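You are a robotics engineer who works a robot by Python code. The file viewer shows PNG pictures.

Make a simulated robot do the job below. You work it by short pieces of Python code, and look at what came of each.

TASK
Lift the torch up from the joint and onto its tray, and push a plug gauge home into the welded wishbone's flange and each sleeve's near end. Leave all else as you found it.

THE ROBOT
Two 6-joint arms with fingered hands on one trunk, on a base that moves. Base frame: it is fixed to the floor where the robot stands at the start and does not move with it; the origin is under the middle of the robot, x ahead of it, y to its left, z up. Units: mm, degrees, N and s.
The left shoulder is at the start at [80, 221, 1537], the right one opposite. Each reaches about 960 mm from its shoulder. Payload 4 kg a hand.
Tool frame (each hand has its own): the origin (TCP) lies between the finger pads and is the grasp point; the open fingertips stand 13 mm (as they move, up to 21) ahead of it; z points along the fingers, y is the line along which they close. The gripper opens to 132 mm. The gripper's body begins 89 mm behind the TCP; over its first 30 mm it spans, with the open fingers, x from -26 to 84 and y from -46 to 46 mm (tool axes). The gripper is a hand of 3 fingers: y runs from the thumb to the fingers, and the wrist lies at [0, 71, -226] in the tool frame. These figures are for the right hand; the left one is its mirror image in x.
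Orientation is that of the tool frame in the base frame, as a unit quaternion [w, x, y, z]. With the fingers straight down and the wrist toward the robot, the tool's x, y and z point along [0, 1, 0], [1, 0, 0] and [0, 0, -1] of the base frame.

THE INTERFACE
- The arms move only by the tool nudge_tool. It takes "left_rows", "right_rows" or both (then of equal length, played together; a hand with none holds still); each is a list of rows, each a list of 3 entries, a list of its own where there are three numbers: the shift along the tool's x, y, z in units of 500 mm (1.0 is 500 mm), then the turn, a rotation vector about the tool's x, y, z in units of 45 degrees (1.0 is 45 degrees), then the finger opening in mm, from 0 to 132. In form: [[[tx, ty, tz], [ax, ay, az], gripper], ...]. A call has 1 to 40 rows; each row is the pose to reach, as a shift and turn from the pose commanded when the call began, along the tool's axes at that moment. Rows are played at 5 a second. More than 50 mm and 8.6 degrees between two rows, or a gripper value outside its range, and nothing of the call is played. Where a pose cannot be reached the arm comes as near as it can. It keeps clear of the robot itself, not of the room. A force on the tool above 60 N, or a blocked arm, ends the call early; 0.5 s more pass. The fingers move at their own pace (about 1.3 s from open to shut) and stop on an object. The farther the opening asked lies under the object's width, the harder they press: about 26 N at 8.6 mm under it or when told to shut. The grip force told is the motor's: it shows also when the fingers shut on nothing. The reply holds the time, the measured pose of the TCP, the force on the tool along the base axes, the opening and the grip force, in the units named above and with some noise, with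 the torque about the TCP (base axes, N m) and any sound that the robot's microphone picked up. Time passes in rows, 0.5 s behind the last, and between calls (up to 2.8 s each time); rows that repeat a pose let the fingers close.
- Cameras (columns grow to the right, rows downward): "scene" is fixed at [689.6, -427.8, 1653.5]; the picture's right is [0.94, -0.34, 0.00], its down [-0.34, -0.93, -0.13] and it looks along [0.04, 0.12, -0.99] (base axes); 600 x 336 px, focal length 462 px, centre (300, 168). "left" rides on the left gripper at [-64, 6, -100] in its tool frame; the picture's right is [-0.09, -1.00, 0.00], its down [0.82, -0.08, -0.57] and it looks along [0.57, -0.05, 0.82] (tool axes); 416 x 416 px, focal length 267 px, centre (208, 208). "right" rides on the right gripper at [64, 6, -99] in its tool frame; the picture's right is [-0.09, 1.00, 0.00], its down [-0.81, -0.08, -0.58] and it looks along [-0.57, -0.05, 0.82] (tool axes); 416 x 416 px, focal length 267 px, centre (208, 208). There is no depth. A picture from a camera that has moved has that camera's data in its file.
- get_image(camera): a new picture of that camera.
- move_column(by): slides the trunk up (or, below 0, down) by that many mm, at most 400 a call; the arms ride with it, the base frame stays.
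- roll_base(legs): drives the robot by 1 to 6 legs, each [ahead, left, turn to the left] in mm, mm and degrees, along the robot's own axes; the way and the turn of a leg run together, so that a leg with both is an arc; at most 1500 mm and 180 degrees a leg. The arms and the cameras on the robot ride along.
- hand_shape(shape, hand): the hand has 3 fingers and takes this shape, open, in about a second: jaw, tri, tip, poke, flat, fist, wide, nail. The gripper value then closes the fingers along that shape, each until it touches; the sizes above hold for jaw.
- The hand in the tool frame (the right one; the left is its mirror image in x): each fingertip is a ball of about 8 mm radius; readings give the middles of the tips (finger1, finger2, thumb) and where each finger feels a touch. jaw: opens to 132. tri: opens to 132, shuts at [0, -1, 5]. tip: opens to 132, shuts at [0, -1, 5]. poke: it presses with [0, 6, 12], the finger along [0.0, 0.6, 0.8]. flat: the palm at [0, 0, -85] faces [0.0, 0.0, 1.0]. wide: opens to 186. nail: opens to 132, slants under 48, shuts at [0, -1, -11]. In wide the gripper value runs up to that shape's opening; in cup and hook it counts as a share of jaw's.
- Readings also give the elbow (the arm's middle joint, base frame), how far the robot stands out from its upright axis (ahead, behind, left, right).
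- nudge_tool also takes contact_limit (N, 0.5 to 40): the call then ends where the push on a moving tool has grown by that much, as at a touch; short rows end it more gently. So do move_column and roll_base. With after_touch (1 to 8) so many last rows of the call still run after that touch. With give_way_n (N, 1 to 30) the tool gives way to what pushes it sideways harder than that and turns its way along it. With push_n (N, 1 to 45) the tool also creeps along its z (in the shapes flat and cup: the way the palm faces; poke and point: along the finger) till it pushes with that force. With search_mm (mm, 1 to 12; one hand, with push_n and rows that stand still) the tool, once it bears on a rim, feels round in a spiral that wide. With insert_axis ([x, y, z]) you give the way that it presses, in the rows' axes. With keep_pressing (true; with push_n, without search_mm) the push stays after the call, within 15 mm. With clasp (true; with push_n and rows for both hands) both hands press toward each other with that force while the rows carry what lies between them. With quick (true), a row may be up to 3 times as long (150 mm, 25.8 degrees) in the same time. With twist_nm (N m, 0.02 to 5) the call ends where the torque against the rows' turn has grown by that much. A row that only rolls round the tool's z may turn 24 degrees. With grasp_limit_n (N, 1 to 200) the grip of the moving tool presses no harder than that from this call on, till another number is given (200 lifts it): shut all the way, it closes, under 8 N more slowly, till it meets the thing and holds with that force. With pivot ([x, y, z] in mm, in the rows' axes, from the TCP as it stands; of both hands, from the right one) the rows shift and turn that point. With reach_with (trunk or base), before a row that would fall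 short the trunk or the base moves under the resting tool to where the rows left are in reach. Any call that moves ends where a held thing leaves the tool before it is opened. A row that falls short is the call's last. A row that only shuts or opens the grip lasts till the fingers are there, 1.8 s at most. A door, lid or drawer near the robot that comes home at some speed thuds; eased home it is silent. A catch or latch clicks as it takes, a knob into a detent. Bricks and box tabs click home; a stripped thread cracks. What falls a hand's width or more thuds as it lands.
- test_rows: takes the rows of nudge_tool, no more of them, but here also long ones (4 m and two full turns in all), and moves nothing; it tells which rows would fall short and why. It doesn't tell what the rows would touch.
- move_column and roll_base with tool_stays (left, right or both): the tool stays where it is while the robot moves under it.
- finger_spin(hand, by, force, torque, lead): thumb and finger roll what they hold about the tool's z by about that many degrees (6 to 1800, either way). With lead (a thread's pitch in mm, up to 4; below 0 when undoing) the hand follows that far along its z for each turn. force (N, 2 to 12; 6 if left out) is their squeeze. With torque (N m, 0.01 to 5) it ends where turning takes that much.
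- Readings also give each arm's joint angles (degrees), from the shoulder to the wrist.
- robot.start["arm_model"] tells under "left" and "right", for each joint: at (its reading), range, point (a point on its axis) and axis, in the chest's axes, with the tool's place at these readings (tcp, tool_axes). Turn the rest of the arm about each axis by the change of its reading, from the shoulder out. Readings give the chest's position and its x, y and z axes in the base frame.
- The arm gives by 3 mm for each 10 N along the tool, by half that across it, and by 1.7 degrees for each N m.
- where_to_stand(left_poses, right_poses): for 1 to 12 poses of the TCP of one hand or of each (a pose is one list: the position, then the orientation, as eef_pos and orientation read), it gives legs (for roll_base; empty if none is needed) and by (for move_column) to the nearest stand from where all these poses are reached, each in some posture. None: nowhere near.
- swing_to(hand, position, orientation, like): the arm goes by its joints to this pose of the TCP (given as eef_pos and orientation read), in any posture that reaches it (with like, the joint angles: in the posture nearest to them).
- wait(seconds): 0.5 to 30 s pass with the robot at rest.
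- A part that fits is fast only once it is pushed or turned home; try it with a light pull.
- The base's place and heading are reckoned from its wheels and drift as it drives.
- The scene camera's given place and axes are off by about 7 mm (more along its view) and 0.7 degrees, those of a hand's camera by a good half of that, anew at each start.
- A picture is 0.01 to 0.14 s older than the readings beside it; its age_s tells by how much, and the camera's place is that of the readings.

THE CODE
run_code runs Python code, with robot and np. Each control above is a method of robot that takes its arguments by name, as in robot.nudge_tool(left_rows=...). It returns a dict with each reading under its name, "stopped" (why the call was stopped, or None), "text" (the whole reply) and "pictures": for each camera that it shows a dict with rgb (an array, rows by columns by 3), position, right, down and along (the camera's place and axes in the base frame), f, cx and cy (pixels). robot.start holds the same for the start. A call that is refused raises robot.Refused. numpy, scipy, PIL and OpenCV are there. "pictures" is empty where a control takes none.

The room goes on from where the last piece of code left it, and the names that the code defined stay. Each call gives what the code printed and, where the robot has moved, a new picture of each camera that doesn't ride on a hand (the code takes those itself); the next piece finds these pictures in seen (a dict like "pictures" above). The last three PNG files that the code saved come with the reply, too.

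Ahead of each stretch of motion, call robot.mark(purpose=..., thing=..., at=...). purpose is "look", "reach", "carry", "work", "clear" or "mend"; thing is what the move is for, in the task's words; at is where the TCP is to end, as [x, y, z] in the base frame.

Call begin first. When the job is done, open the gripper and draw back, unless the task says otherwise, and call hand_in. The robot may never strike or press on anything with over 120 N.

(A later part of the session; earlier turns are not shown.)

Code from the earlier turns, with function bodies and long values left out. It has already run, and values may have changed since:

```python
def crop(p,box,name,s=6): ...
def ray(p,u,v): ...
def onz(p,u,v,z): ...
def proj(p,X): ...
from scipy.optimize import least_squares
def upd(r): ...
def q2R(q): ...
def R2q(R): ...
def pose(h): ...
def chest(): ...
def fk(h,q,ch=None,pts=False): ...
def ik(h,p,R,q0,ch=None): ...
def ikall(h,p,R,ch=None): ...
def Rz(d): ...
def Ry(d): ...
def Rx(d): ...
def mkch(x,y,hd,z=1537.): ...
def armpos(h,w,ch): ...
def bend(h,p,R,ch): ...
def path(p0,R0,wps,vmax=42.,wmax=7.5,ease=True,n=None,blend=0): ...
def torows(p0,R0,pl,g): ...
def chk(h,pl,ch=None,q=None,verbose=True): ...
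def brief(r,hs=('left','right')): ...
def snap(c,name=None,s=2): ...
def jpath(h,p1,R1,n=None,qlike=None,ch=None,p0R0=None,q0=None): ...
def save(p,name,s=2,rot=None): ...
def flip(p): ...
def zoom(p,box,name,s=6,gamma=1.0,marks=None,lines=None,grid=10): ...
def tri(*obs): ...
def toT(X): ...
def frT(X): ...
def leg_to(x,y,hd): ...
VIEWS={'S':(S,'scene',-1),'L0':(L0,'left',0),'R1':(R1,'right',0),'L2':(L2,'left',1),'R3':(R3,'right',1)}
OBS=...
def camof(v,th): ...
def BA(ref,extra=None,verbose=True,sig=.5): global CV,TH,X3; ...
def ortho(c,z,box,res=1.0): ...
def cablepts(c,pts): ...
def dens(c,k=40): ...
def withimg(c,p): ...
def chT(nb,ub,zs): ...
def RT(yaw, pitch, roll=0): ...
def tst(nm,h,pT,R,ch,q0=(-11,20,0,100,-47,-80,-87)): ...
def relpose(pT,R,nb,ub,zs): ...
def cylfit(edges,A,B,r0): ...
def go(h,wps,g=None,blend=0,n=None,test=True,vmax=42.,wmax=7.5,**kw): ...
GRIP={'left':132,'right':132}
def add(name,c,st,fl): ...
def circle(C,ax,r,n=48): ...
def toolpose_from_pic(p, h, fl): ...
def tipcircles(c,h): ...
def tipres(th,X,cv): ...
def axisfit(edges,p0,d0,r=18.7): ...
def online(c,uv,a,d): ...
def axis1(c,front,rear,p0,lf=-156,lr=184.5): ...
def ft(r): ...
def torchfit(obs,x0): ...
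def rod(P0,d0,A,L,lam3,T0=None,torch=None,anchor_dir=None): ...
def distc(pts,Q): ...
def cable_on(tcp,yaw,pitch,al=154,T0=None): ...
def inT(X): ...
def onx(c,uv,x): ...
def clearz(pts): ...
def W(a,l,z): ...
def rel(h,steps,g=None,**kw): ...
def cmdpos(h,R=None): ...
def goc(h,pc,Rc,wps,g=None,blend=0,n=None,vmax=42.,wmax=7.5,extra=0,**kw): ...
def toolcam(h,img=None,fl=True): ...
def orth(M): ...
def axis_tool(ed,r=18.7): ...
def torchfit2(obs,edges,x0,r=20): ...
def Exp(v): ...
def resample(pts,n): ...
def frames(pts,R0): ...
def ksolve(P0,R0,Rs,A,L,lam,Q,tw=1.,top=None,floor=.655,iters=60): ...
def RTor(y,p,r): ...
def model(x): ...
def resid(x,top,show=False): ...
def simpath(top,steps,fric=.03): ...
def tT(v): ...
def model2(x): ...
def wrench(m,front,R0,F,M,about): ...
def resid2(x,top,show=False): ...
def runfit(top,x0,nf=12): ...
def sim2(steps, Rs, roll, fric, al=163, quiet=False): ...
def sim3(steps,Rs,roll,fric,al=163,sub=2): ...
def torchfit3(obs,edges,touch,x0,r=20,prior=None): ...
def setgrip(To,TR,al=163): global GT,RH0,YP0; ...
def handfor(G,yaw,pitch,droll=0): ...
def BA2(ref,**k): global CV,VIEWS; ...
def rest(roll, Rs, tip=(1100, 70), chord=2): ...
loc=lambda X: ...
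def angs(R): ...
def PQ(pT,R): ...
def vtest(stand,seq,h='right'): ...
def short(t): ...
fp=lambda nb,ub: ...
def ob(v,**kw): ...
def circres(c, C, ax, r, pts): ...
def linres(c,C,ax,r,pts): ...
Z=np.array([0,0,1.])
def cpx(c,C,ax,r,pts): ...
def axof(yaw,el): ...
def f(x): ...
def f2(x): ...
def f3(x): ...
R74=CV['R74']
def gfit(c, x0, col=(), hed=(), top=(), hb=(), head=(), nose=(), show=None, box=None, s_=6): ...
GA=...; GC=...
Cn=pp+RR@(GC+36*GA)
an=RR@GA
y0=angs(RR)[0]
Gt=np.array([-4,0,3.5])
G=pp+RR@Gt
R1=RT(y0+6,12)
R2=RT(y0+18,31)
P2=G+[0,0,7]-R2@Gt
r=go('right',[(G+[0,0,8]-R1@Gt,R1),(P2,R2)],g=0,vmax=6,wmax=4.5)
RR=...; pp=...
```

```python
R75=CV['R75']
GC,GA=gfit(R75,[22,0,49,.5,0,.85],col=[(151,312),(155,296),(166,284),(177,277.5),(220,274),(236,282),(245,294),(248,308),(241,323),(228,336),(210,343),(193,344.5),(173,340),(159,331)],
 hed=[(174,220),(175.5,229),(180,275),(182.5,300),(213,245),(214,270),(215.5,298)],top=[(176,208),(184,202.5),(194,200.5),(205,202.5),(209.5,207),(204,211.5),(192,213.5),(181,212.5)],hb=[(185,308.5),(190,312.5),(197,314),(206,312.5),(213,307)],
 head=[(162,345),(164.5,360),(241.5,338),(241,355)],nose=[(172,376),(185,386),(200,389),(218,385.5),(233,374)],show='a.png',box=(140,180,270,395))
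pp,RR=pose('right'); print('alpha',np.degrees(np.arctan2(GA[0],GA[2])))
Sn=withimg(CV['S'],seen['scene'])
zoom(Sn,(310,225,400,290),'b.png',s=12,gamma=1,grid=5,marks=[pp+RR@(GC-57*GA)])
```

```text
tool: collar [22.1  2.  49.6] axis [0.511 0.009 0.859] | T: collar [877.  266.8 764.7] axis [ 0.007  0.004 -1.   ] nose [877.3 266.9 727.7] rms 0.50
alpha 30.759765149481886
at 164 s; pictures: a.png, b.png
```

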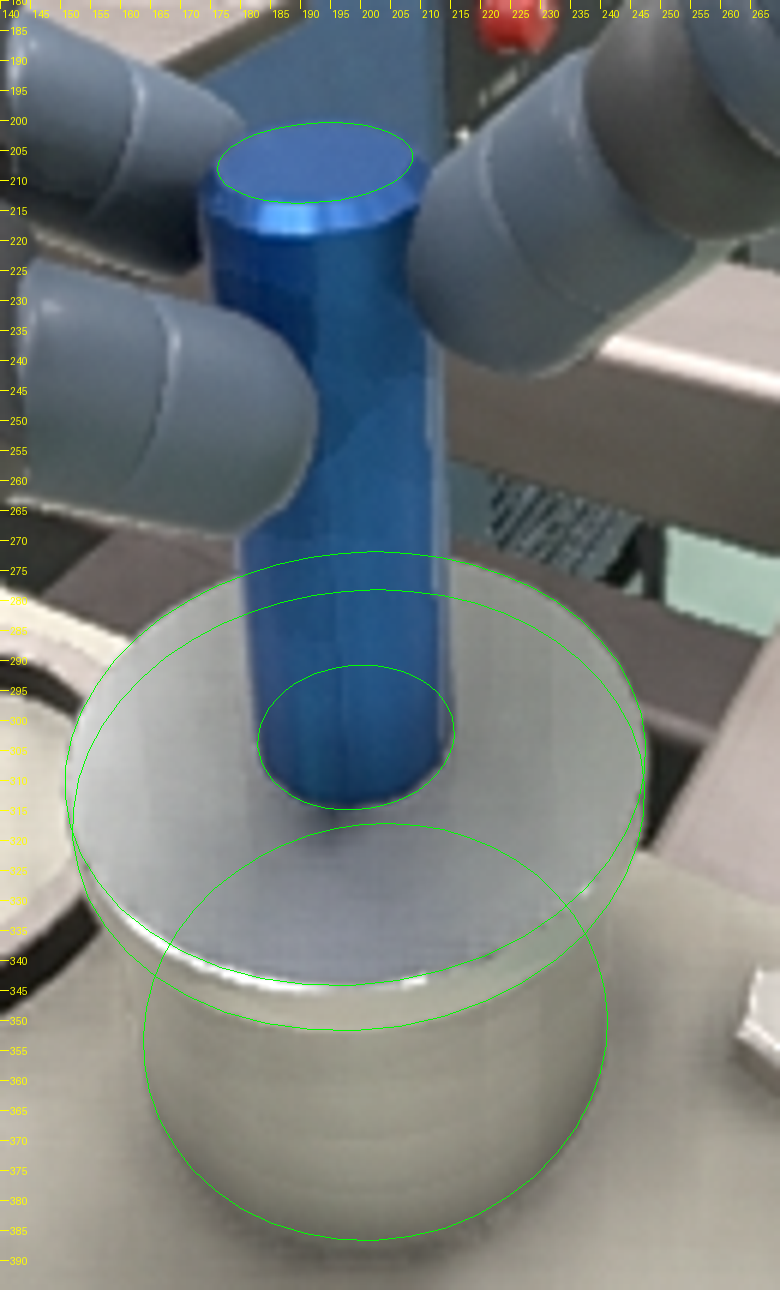

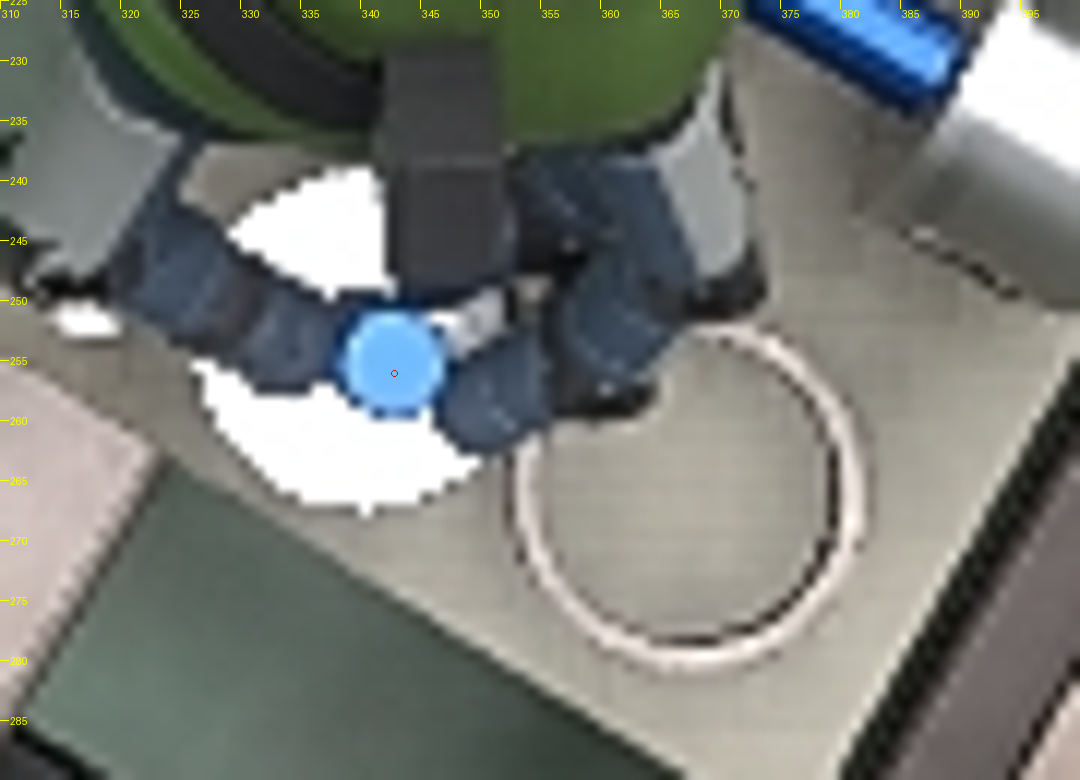

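```python
C=pp+RR@GC; Rg=RT(-48,4)
Pg=np.array([C[0],C[1],803.])-Rg@np.array([0,2,4.5])*[1,1,0]
robot.mark(purpose='mend',thing='plug gauge',at=Pg.tolist())
pl=[(pp,RR)]*2+path(pp,RR,[(Pg,Rg)],vmax=6,wmax=4)
gs=[30,50]+[66]*(len(pl)-2)
rows=torows(pp,RR,pl,gs); print(robot.test_rows(right_rows=rows)['text'][:60])
r=upd(robot.nudge_tool(right_rows=rows,grasp_limit_n=200)); GRIP['right']=66; brief(r,('right',)); print(toT(pose('right')[0]).round(1),toT(Pg).round(1))
add('R76','right',6,True); a=-Z
zoom(CV['R76'],(60,150,340,380),'a.png',s=4,gamma=.8,grid=10,lines=[circle(C+a*d,a,r_) for d,r_ in [(0,26),(35.5,23),(-57,7.4)]])
```

```text
every row is in reach
right fingertips at the last pose, as 
t 169.0 stopped: None
right [760.1, -511.2, 799.6] [0.023, 0.76, 0.649, -0.028] F [0.2, -0.3, -0.1] T [0.04, 0.03, -0.01] w 65.5 0.0 q [65.9, 16.5, 0.0, 83.9, -36.8, -83.8, -107.7]
base [1172.9, 132.5, -50.7] chest [1172.5, 129.0, 1349.1]
  > right joints allow a turn about the tool's z of: [50.0, -60.0]
[876.1 267.5 799.6] [875.4 265.6 803. ]
pic 76 right [ 777.9 -441.7  892. ] [-0.152 -0.615 -0.773]
at 169 s; pictures: scene, a.png
```

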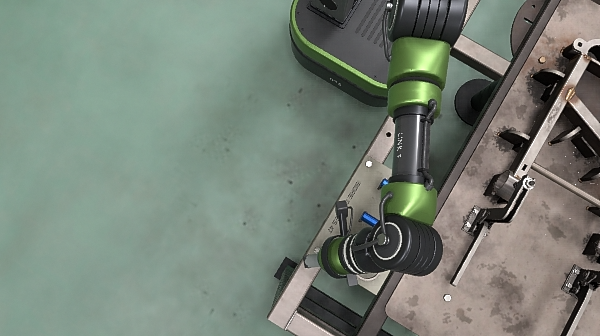

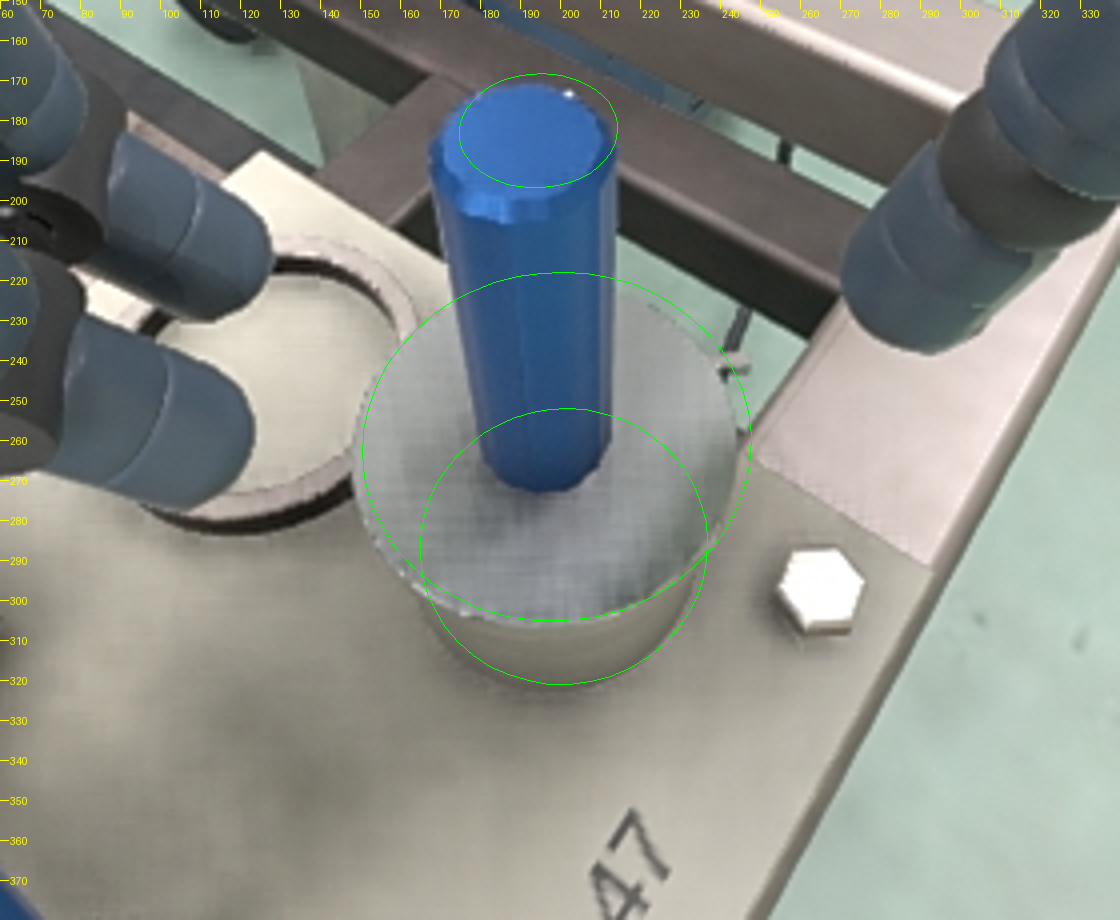

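```python
R76=CV['R76']
GC,GA=gfit(R76,[0,2,36,.07,0,1],col=[(148,265),(151,247),(160,233),(217,224.5),(233,237),(244,260),(240,282),(225,297.5),(200,306.5),(178,304),(158,291)],
 hed=[(168,200),(173,228),(178.5,256),(214.3,198),(213.5,228),(212.8,256)],top=[(171,186),(177,175.5),(190,171),(203,174),(210,184),(204,194),(190,199),(176,195)],hb=[(182,266),(188,271.5),(196,273),(205,270.5),(211,263)],
 nose=[(170,310),(183,319),(198,321.5),(215,317),(230,303)],show='a.png',box=(130,160,270,335))
d=np.array([*(GC-GA*(GC[2]-4.5)/GA[2])[:2],0])-[0,2,0]; print('rod at tip level, off by',d.round(1))
```

```text
tool: collar [ 1.4  2.2 36.2] axis [0.076 0.006 0.997] | T: collar [878.5 268.  763.4] axis [ 0.001  0.006 -1.   ] nose [878.5 268.2 726.4] rms 0.56
rod at tip level, off by [-1. -0.  0.]
at 169 s; pictures: a.png
```

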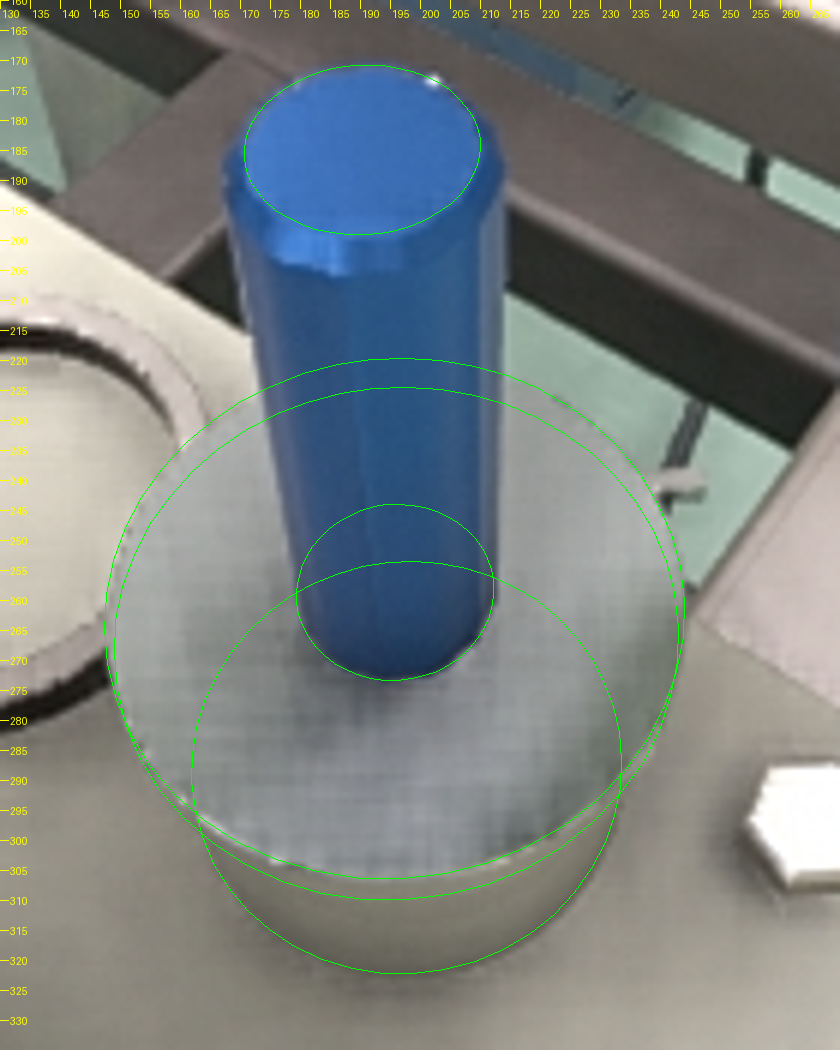

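```python
robot.mark(purpose='reach',thing='plug gauge',at=(pose('right')[0]+[0,0,3]).tolist())
r=rel('right',[(-1,0,-3)]*6,g=[48,32,24,17,8,0]); ft(r)
robot.mark(purpose='carry',thing='plug gauge',at=(pose('right')[0]+[0,0,14]).tolist())
up=pose('right')[1].T@Z
r=rel('right',[up*3,up*8,up*14],g=0); ft(r)
add('R77','right',6,True); pp,RR=pose('right'); C=pp+RR@(GC+[1,0,3]); a=RR@GA
zoom(CV['R77'],(110,150,290,345),'a.png',s=6,gamma=.8,grid=5,lines=[circle(C+a*d,a,r_) for d,r_ in [(0,26),(35.5,23),(-57,7.4)]])
```

```text
t 171.9 stopped: None
right [758.4, -511.7, 803.5] [0.023, 0.76, 0.649, -0.028] F [-2.1, 0.3, 0.6] T [-0.02, -0.02, -0.02] w 15.5 18.3 q [65.9, 16.6, 0.0, 84.4, -36.7, -84.2, -108.0]
base [1172.9, 132.5, -50.7] chest [1173.0, 128.9, 1349.1]
  > right_touch: [[5.9, 9.4, 4.1], [-7.3, 8.4, 3.2], [-0.1, -6.4, 1.9]]
  > right joints allow a turn about the tool's z of: [50.0, -60.0]
TCP in table frame [875.4 265.8 803.5] tips [[11.8, 12.1, 3.5], [-12.1, 11.8, 4.0], [0.3, -12.1, 2.0]]
T-frame F [-1.557 -1.44   0.6  ] T [ 0.003 -0.028 -0.02 ] | tool F [-0.076 -2.122 -0.593] T [-0.021 -0.017  0.022]
t 173.1 stopped: None
right [761.1, -513.7, 816.0] [0.023, 0.76, 0.649, -0.027] F [0.2, 0.3, -6.0] T [0.0, -0.03, 0.0] w 13.4 26.0 q [65.8, 16.8, 0.0, 86.4, -36.7, -86.1, -109.2]
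base [1172.9, 132.5, -50.7] chest [1171.9, 127.5, 1348.7]
  > right_touch: [[6.9, 9.3, 4.2], [-7.7, 8.7, 4.2], [-0.8, -5.1, 1.7]]
  > right joints allow a turn about the tool's z of: [50.0, -60.0]
TCP in table frame [878.7 266.7 816. ] tips [[11.8, 12.1, 3.5], [-12.1, 11.8, 4.0], [0.7, -10.7, 2.5]]
T-frame F [-0.107  0.344 -6.   ] T [ 0.023 -0.019  0.   ] | tool F [0.752 0.151 5.962] T [-0.03   0.005  0.002]
pic 77 right [ 777.4 -442.5  909.3] [-0.152 -0.613 -0.775]
at 173 s; pictures: scene, a.png
```

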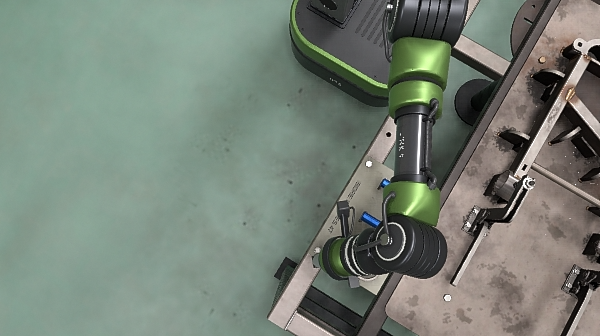

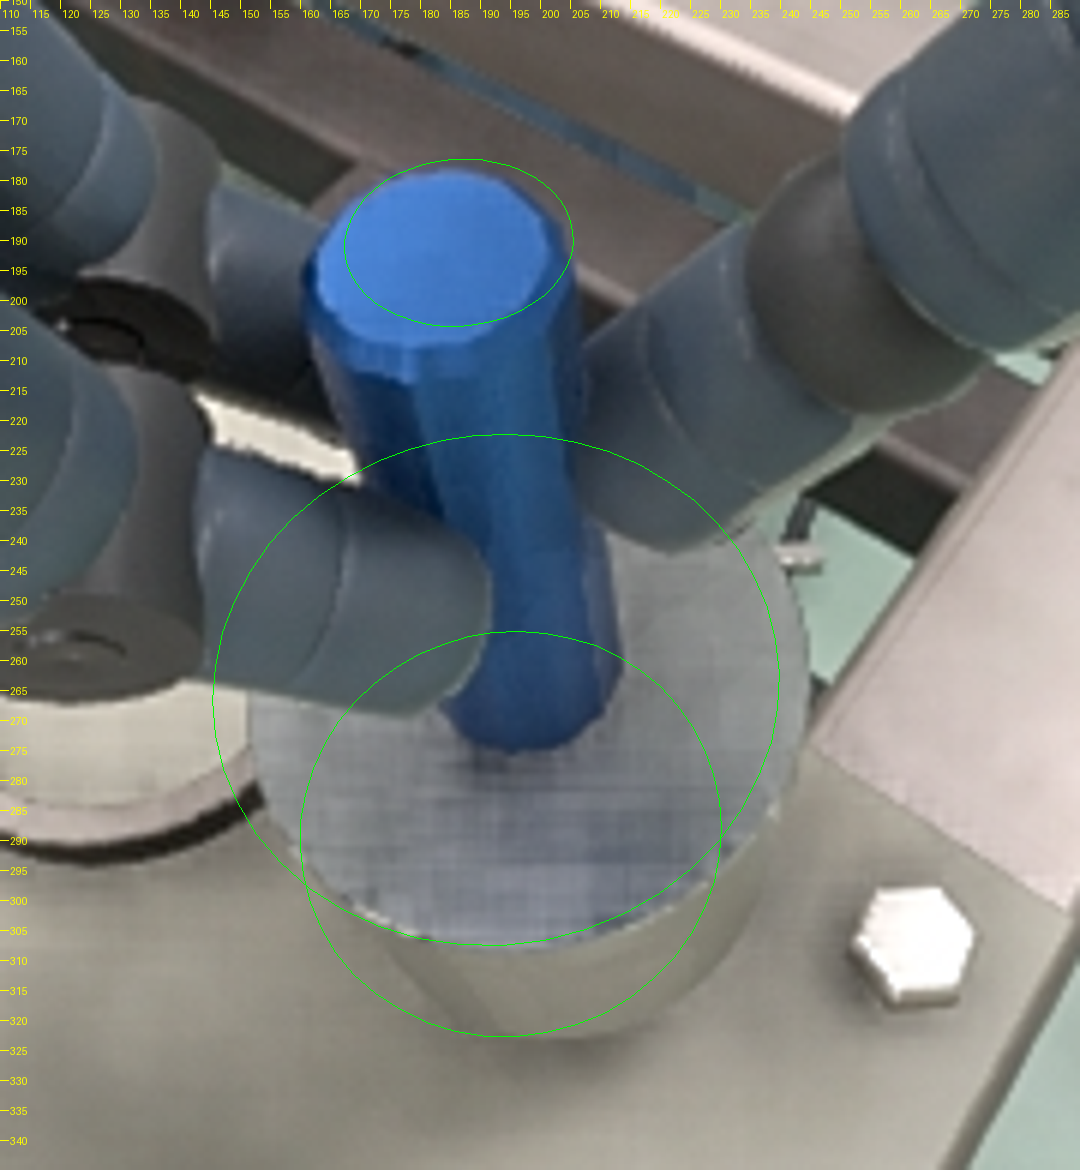

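```python
R77=CV['R77']
GC,GA=gfit(R77,[2,0,40,.07,-.05,1],col=[(151,268),(154,283),(163,296),(180,306),(200,308),(220,303),(236,290),(244,275),(244.5,258),(238,241)],
 hed=[(161,202),(165,218),(169,229),(206,198),(211.5,243),(213.5,257)],top=[(162.7,193),(169,183),(183,178),(195,182),(201,191),(196,202),(183,207.3),(169,204)],hb=[(186,271),(196,275.3),(205,273.5),(212,266)],
 nose=[(176,310),(186,319.5),(202,323),(218,319),(232,306)],show='a.png',box=(130,160,270,335))
print('alpha',np.degrees(np.arctan2(GA[0],GA[2])),'side',np.degrees(np.arcsin(GA[1])))
FL=(X3['fh_near']+X3['fh_far'])/2; print('flange',toT(FL).round(1))
for k in ['L2','R3','S','L0','R1']:
    print(k,proj(CV[k],FL).round(1))
zoom(CV['L2'],(150,315,205,390),'b.png',s=14,gamma=.8,grid=5,lines=[circle(FL,Z,23.5)])
zoom(CV['R3'],(0,330,70,410),'c.png',s=13,gamma=.8,grid=5,lines=[circle(FL,Z,23.5)])
```

```text
tool: collar [ 3.1 -0.4 38.5] axis [ 0.062 -0.072  0.995] | T: collar [878.1 266.7 777.3] axis [-0.048 -0.054 -0.997] nose [876.3 264.7 740.4] rms 0.42
alpha 3.584882474690749 side -4.139757948443094
flange [1146.8  919.1  686.4]
L2 [174.2 351.6]
R3 [ 25.9 367.2]
S [598.   55.8]
L0 [303.6 265.5]
R1 [221.8 261.7]
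at 173 s; pictures: a.png, b.png, c.png
```

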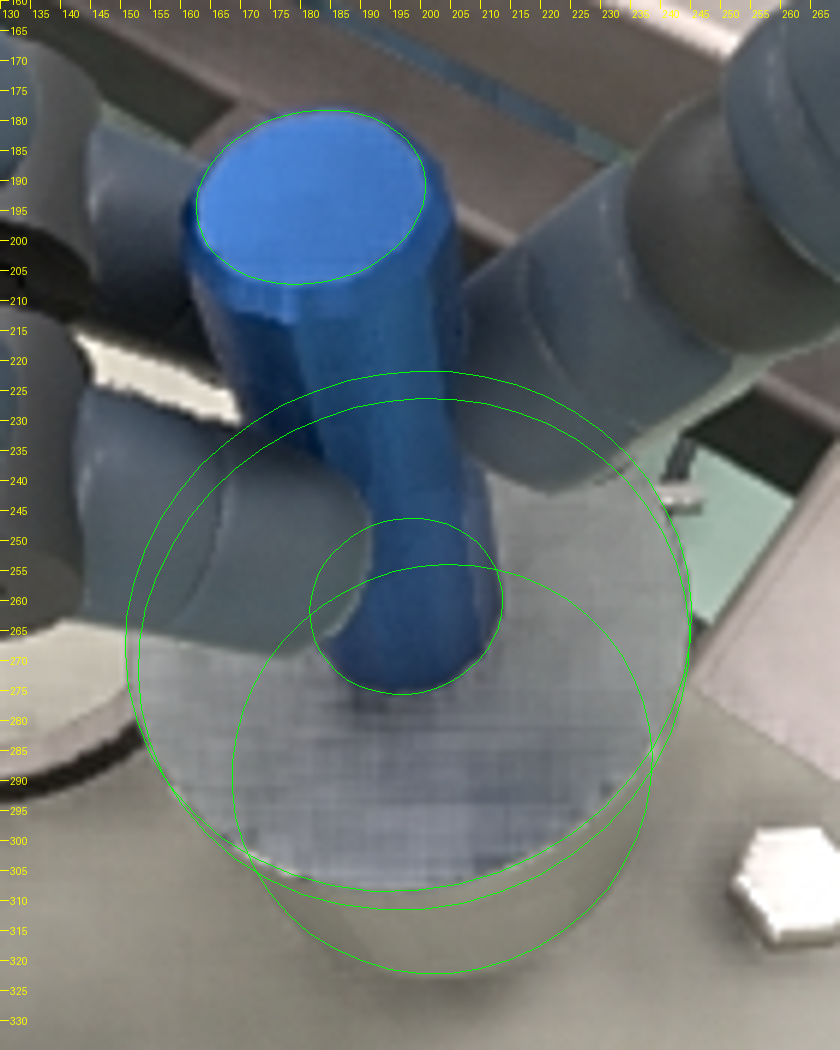

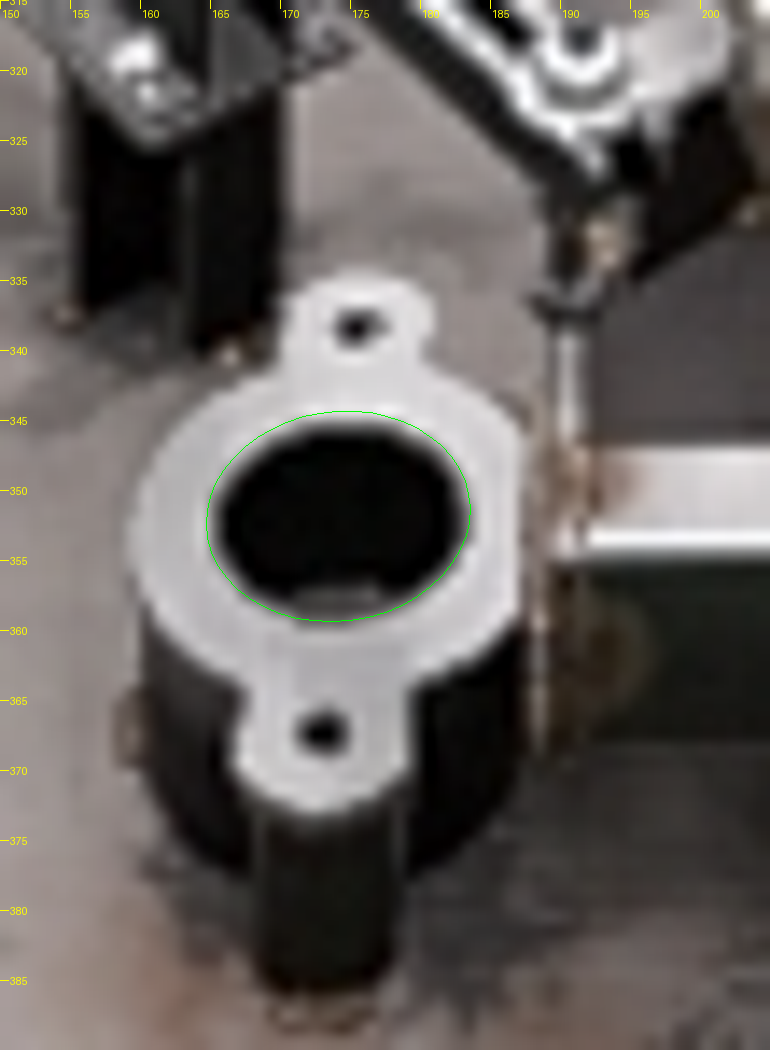

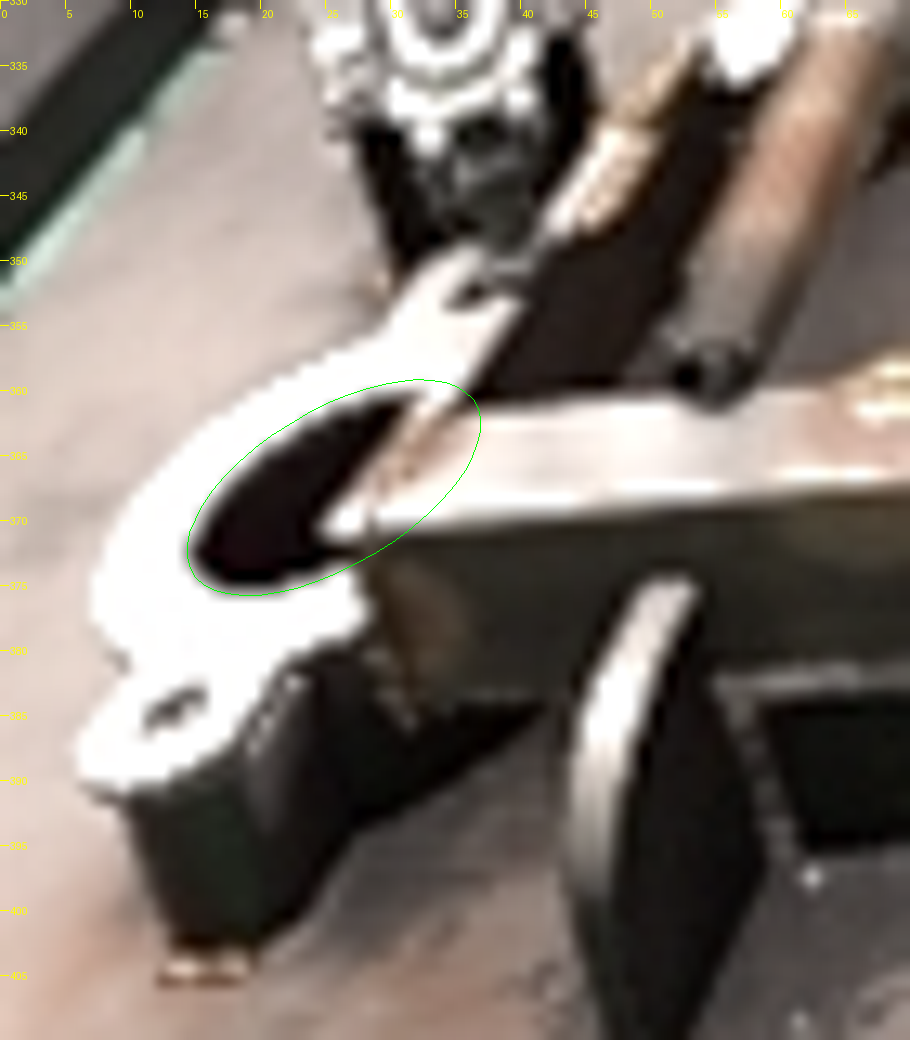

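```python
Ph=frT([1085,845,835])
robot.mark(purpose='carry',thing='plug gauge',at=Ph.tolist())
r=go('right',[(frT([885,275,880]),RT(-46,5)),(frT([975,470,885]),RT(-30,9,1)),(frT([1040,680,860]),RT(-10,11,2)),(Ph,RT(2,12,3))],g=0,blend=35,vmax=32,wmax=5)
if r:
    ft(r); add('R78','right',6,True); pp,RR=pose('right'); C=pp+RR@GC; a=RR@GA
    zoom(CV['R78'],(0,0,416,416),'a.png',s=2.6,gamma=.8,grid=20,lines=[circle(C+a*d,a,r_) for d,r_ in [(0,26),(35.5,23),(-57,7.4)]]+[circle(FL,Z,23.5)])
    zoom(CV['R78'],(60,220,260,380),'b.png',s=6,gamma=.9,grid=5,lines=[circle(FL,Z,23.5)])
```

```text
t 178.3 stopped: None
right [1339.1, -305.3, 832.8] [0.104, 0.412, 0.905, -0.022] F [0.4, -0.7, -5.1] T [0.03, 0.02, 0.01] w 12.2 26.5 q [-23.1, -4.7, 0.0, 115.3, -41.6, -109.7, -79.4]
base [1172.9, 132.5, -50.7] chest [1173.3, 127.5, 1348.7]
  > right_touch: [[7.3, 9.1, 6.0], [-8.1, 9.0, 4.1], [-1.1, -5.5, 3.4]]
  > right joints allow a turn about the tool's z of: [10.0, -90.0]
TCP in table frame [1081.5  846.7  832.8] tips [[12.2, 11.6, 4.3], [-12.1, 11.5, 4.4], [0.7, -10.7, 2.5]]
T-frame F [ 0.796 -0.131 -5.1  ] T [0.003 0.036 0.01 ] | tool F [ 0.278 -0.396  5.141] T [-0.006  0.036 -0.007]
pic 78 right [1286.  -241.4  915.7] [ 0.464 -0.563 -0.684]
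at 178 s; pictures: scene, a.png, b.png
```

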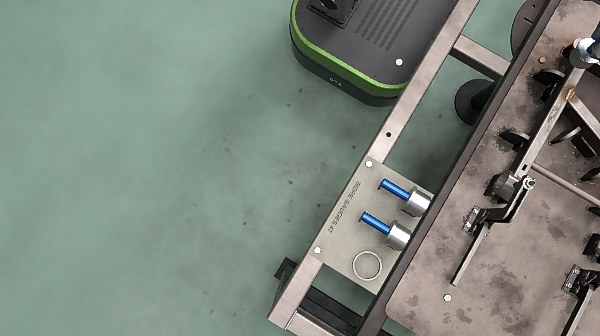

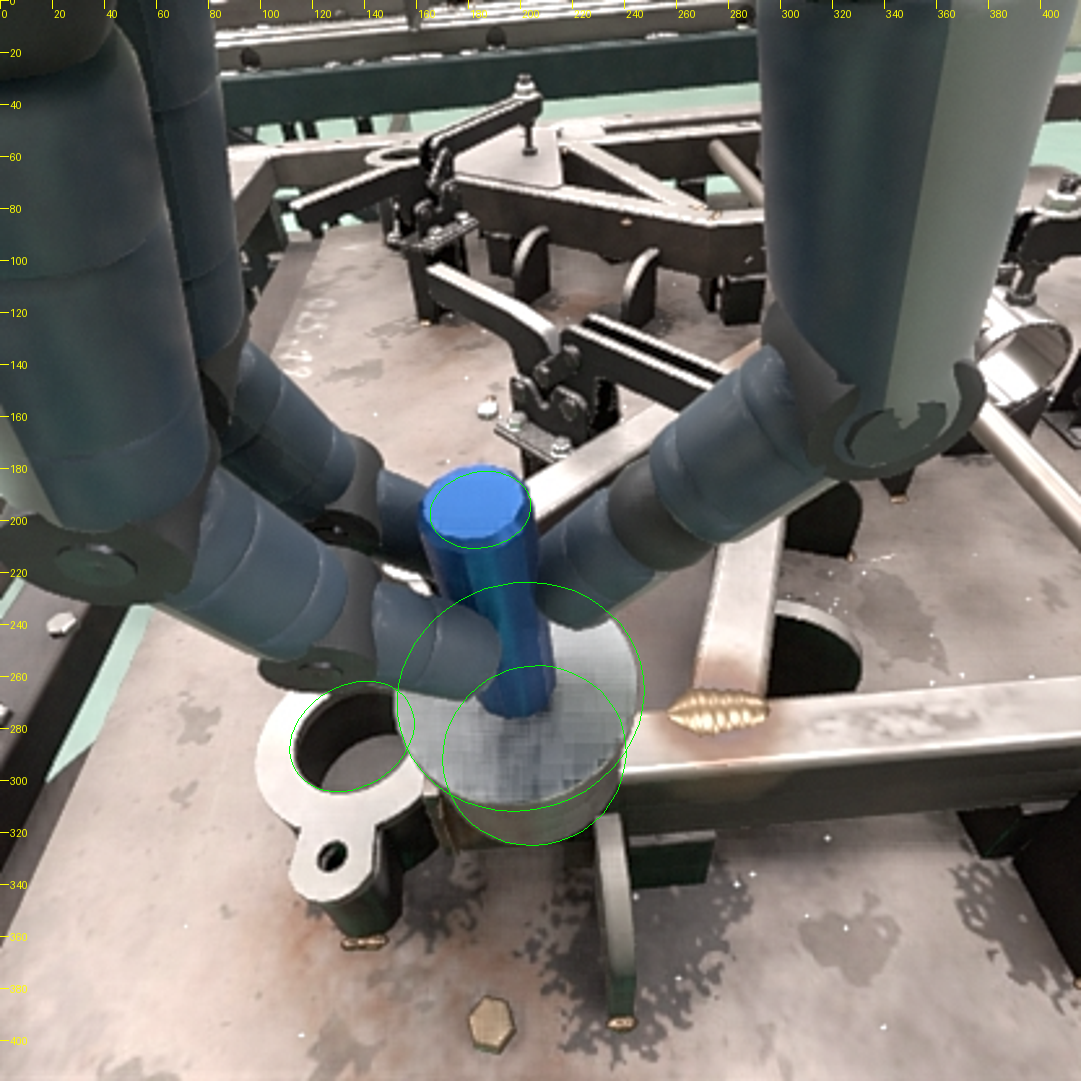

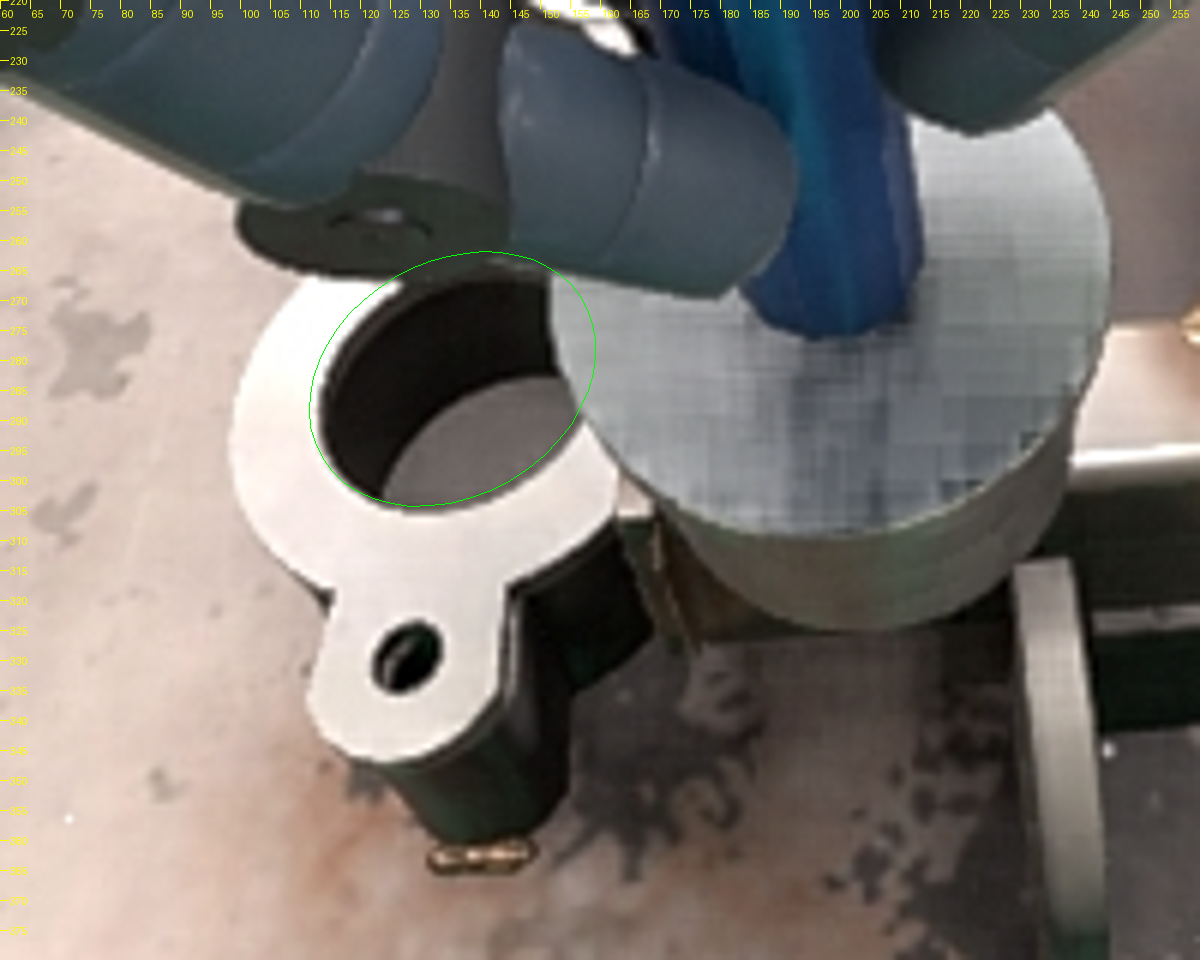

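```python
R78=CV['R78']
for k in ['boltB','fh_near','tack2','tack1','boltC','levM','levF','clamp2Top','spinM']: print(k,proj(R78,X3[k]).round(1))
zoom(R78,(100,255,170,345),'a.png',s=13,gamma=.55,grid=5)
Sn=withimg(CV['S'],seen['scene']); zoom(Sn,(520,0,600,120),'b.png',s=9,gamma=.9,grid=5)
zoom(R78,(150,20,260,190),'c.png',s=7,gamma=.9,grid=5)
```

```text
boltB [187.6 392. ]
fh_near [125.9 329. ]
tack2 [238.7 392.7]
tack1 [418.9 377.5]
boltC [186.7 156.7]
levM [166.3 104. ]
levF [112.9  78.2]
clamp2Top [407.3  73.5]
spinM [300.7 143.6]
at 178 s; pictures: a.png, b.png, c.png
```

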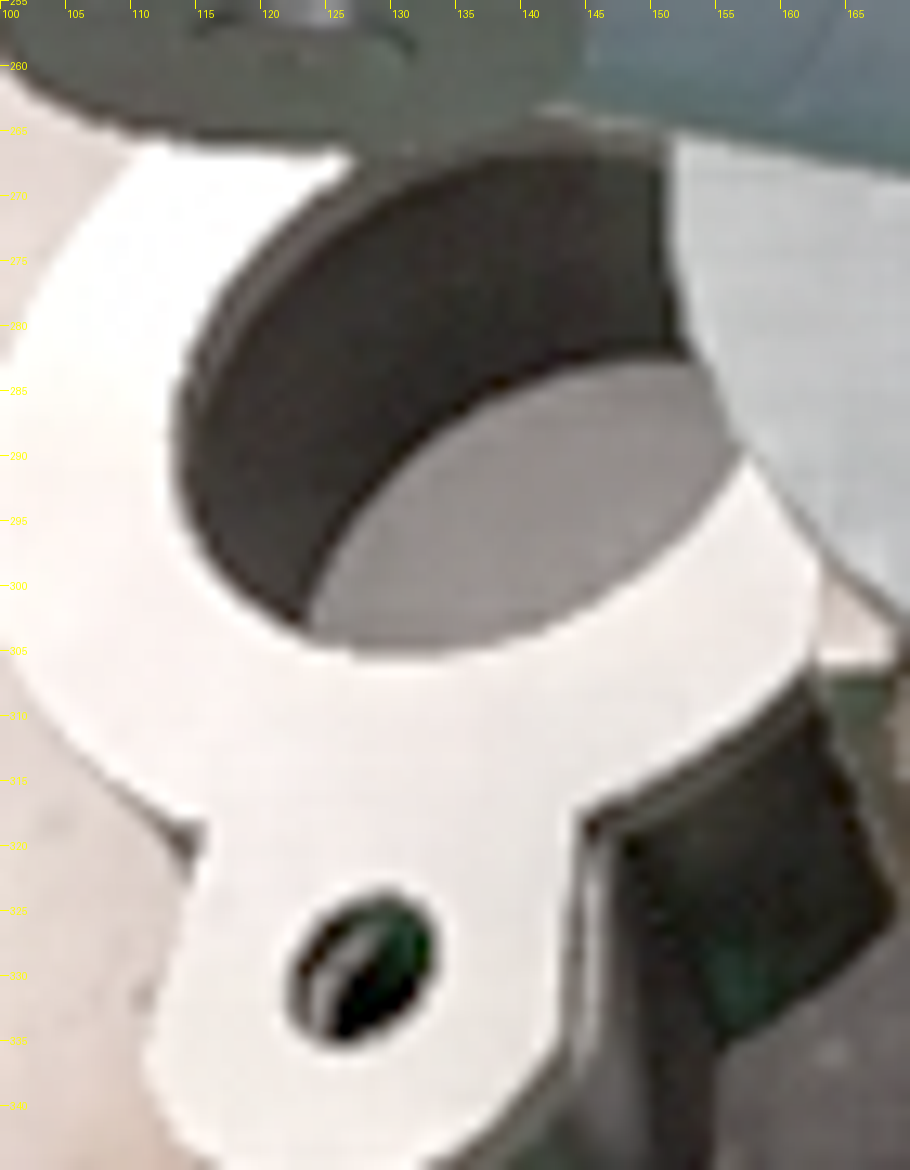

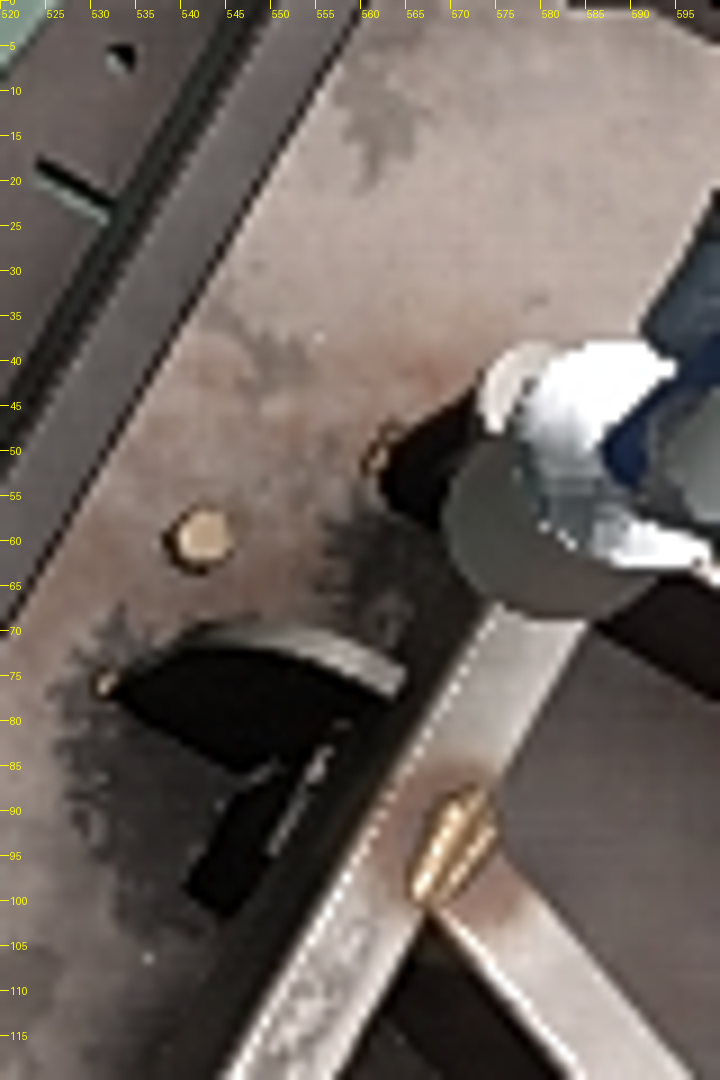

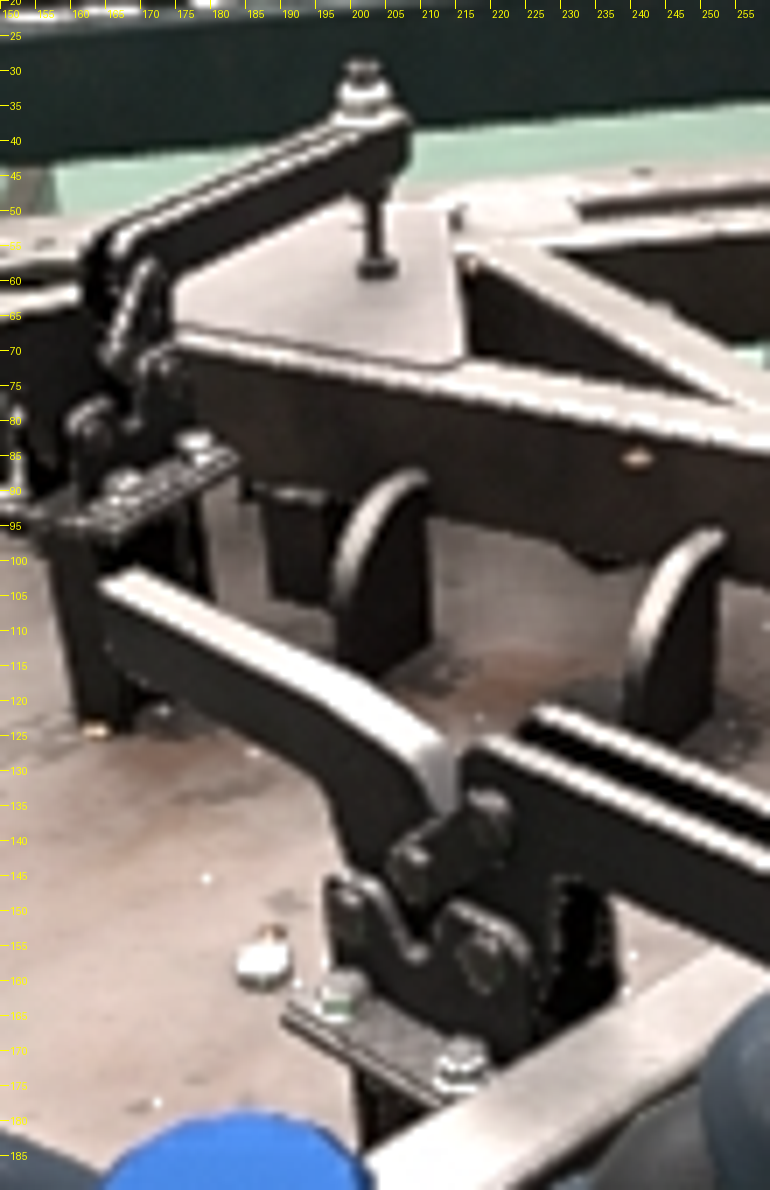

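```python
ob('R78',boltB=(189,393.5),fh_near=(127.7,329.5),tack2=(239,393.3),boltC=(187.3,156.7),levM=(166.8,102.5),levF=(113,78.5))
BA2(6,verbose=False)
print({k:TH[k].round(2) for k in TH if k not in VIEWS or k in('R71','R69','R78')})
for k in ['boltB','fh_near','fh_far','tack2','boltC','levM','levF','sl1','sl2','g1end','g2end']:
    print('%-10s'%k,toT(X3[k]).round(1),{v:round(float(np.linalg.norm(proj(CV[v],X3[k])-uv)),1) for v,uv in OBS[k].items()})
R78=CV['R78']; zf=X3['fh_near'][2]
rim=[(126.5,267.5),(119.5,273.5),(114.8,281),(113,289),(115,297),(121,303),(130,305.7),(140,304.3),(149,299),(156.5,290.5)]
inn=[(118,281.5),(123,275),(130,269.7),(138,267.3),(146,266.8)]
bot=[(123.5,302),(126.5,294.5),(132,288.5),(140,284),(148,282.3)]
def fb(x):
    C=frT([x[0],x[1],zf]); return np.r_[circres(R78,C,Z,x[2],rim),circres(R78,C-Z*x[4],Z,x[3],inn),circres(R78,C-Z*x[5],Z,x[3],bot)]
s=least_squares(fb,[1146,919,23,22,2,42]); print(s.x.round(2),s.fun.round(2)); FL=frT([s.x[0],s.x[1],zf]); FB=s.x
GC,GA=gfit(R78,[2,0,40,.07,-.05,1],col=[(151.5,270),(155,285),(164,298),(180,307),(200,309.3),(220,304.5),(236,291),(244.3,275),(245,260),(237,241)],
 hed=[(161.5,203),(165.5,218),(169,228),(206,198),(211.5,243),(213.7,258)],top=[(163,194),(169.5,183.5),(184,178.7),(196,183),(201.5,192),(196,202.5),(183,207.5),(169,204)],hb=[(186,272),(197,276.3),(205,274.7),(212,267)],
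 nose=[(176,311),(186,320.5),(202,325),(218,322),(232,309)],show='a.png',box=(130,160,270,335))
print('alpha',np.degrees(np.arctan2(GA[0],GA[2])),'side',np.degrees(np.arcsin(GA[1])))
print('spindle L',[toT(x).round(1) if np.ndim(x) else x for x in tri((CV['L2'],191.3,318.5),(CV['R3'],34,330.5))])
print('pad',[toT(x).round(1) if np.ndim(x) else x for x in tri((CV['L2'],190.5,336.5),(CV['R3'],37.5,351))])
print('plate corner',[toT(x).round(1) if np.ndim(x) else x for x in tri((CV['L2'],189.5,354.3),(CV['R3'],24.7,370.7),(R78,162.5,306))])
```

```text
{'scene': array([-1.54,  9.67,  0.66, -1.12,  0.16,  0.39]), 'left': array([-1.13,  0.19,  2.77, -0.27,  0.06,  0.03]), 'right': array([-4.72,  2.62,  1.01,  0.29, -0.15,  0.19]), 'st0': array([17.77,  2.33,  0.7 ]), 'st1': array([ 6.89,  1.81, -0.13]), 'st2': array([1.3 , 1.84, 0.03]), 'st3': array([4.19, 3.01, 0.05]), 'st4': array([ 4.65,  5.89, -0.  ]), 'st5': array([5.33, 2.04, 0.06]), 'R69': array([-0.37, -0.27, -0.23,  0.07,  0.19, -0.03]), 'R71': array([ 0.23,  0.2 , -0.08,  0.02, -0.05, -0.  ]), 'R78': array([ 0.09,  0.01, -0.06,  0.03, -0.  ,  0.01])}
boltB      [1058.8  871.6  645.4] {'S': 0.3, 'L0': 0.8, 'L2': 0.3, 'R3': 1.0, 'R78': 0.1}
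fh_near    [1099.6  919.5  687.8] {'S': 0.5, 'R1': 0.6, 'L0': 0.6, 'L2': 0.1, 'R3': 0.3, 'R78': 0.3}
fh_far     [1192.4  916.8  685.8] {'L2': 0.3, 'R3': 0.3}
tack2      [1056.7  828.7  641.5] {'S': 0.4, 'L2': 0.1, 'R3': 0.2, 'R1': 0.9, 'R78': 0.2}
boltC      [1430.8  872.6  645. ] {'L4': 0.1, 'L2': 0.0, 'L70': 0.1, 'R78': 0.0}
levM       [1389.5  888.4  763.5] {'L2': 0.6, 'R3': 0.7, 'R1': 0.3, 'L0': 0.9, 'L4': 0.4, 'R22': 0.1, 'L70': 0.1, 'R78': 0.8}
levF       [1498.3  985.9  771.8] {'L4': 0.5, 'L6': 0.3, 'R7': 0.2, 'L2': 0.2, 'R3': 0.1, 'L70': 0.1, 'R78': 0.3}
sl1        [1093.3  565.6  699.3] {'R1': 0.6, 'L0': 0.5, 'L2': 0.2, 'R3': 0.3}
sl2        [1338.4  565.   698.4] {'R1': 0.1, 'L2': 0.2, 'R3': 0.2}
g1end      [877.8 425.9 762.2] {'S': 0.4, 'R1': 0.4}
g2end      [877.5 350.7 762.3] {'S': 0.5, 'R1': 0.4}
[1144.23  917.85   22.93   23.37    6.52   36.84] [ 0.45  0.07 -0.23 -0.27 -0.27 -0.13  0.22  0.4  -0.06 -0.17 -0.38 -0.07  0.41 -0.1   0.05  0.13  0.44  0.21 -0.26 -0.44]
tool: collar [ 1.8  0.8 39.5] axis [ 0.078 -0.071  0.994] | T: collar [1087.8  849.4  793.9] axis [ 0.13  -0.021 -0.991] nose [1092.6  848.7  757.2] rms 0.43
alpha 4.472781452832168 side -4.091118766736435
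Traceback (most recent call last):
  File "code146", line 17, in <module>
    print('spindle L',[toT(x).round(1) if np.ndim(x) else x for x in tri((CV['L2'],191.3,318.5),(CV['R3'],34,330.5))])
                       ~~~^^^
  File "code11", line 8, in toT
    def toT(X): return Rz(HD).T@np.array(X,float)   # n,u,z
                       ~~~~~~~~^~~~~~~~~~~~~~~~~~
ValueError: matmul: Input operand 1 has a mismatch in its core dimension 0, with gufunc signature (n?,k),(k,m?)->(n?,m?) (size 2 is different from 3)
at 178 s; pictures: a.png
```

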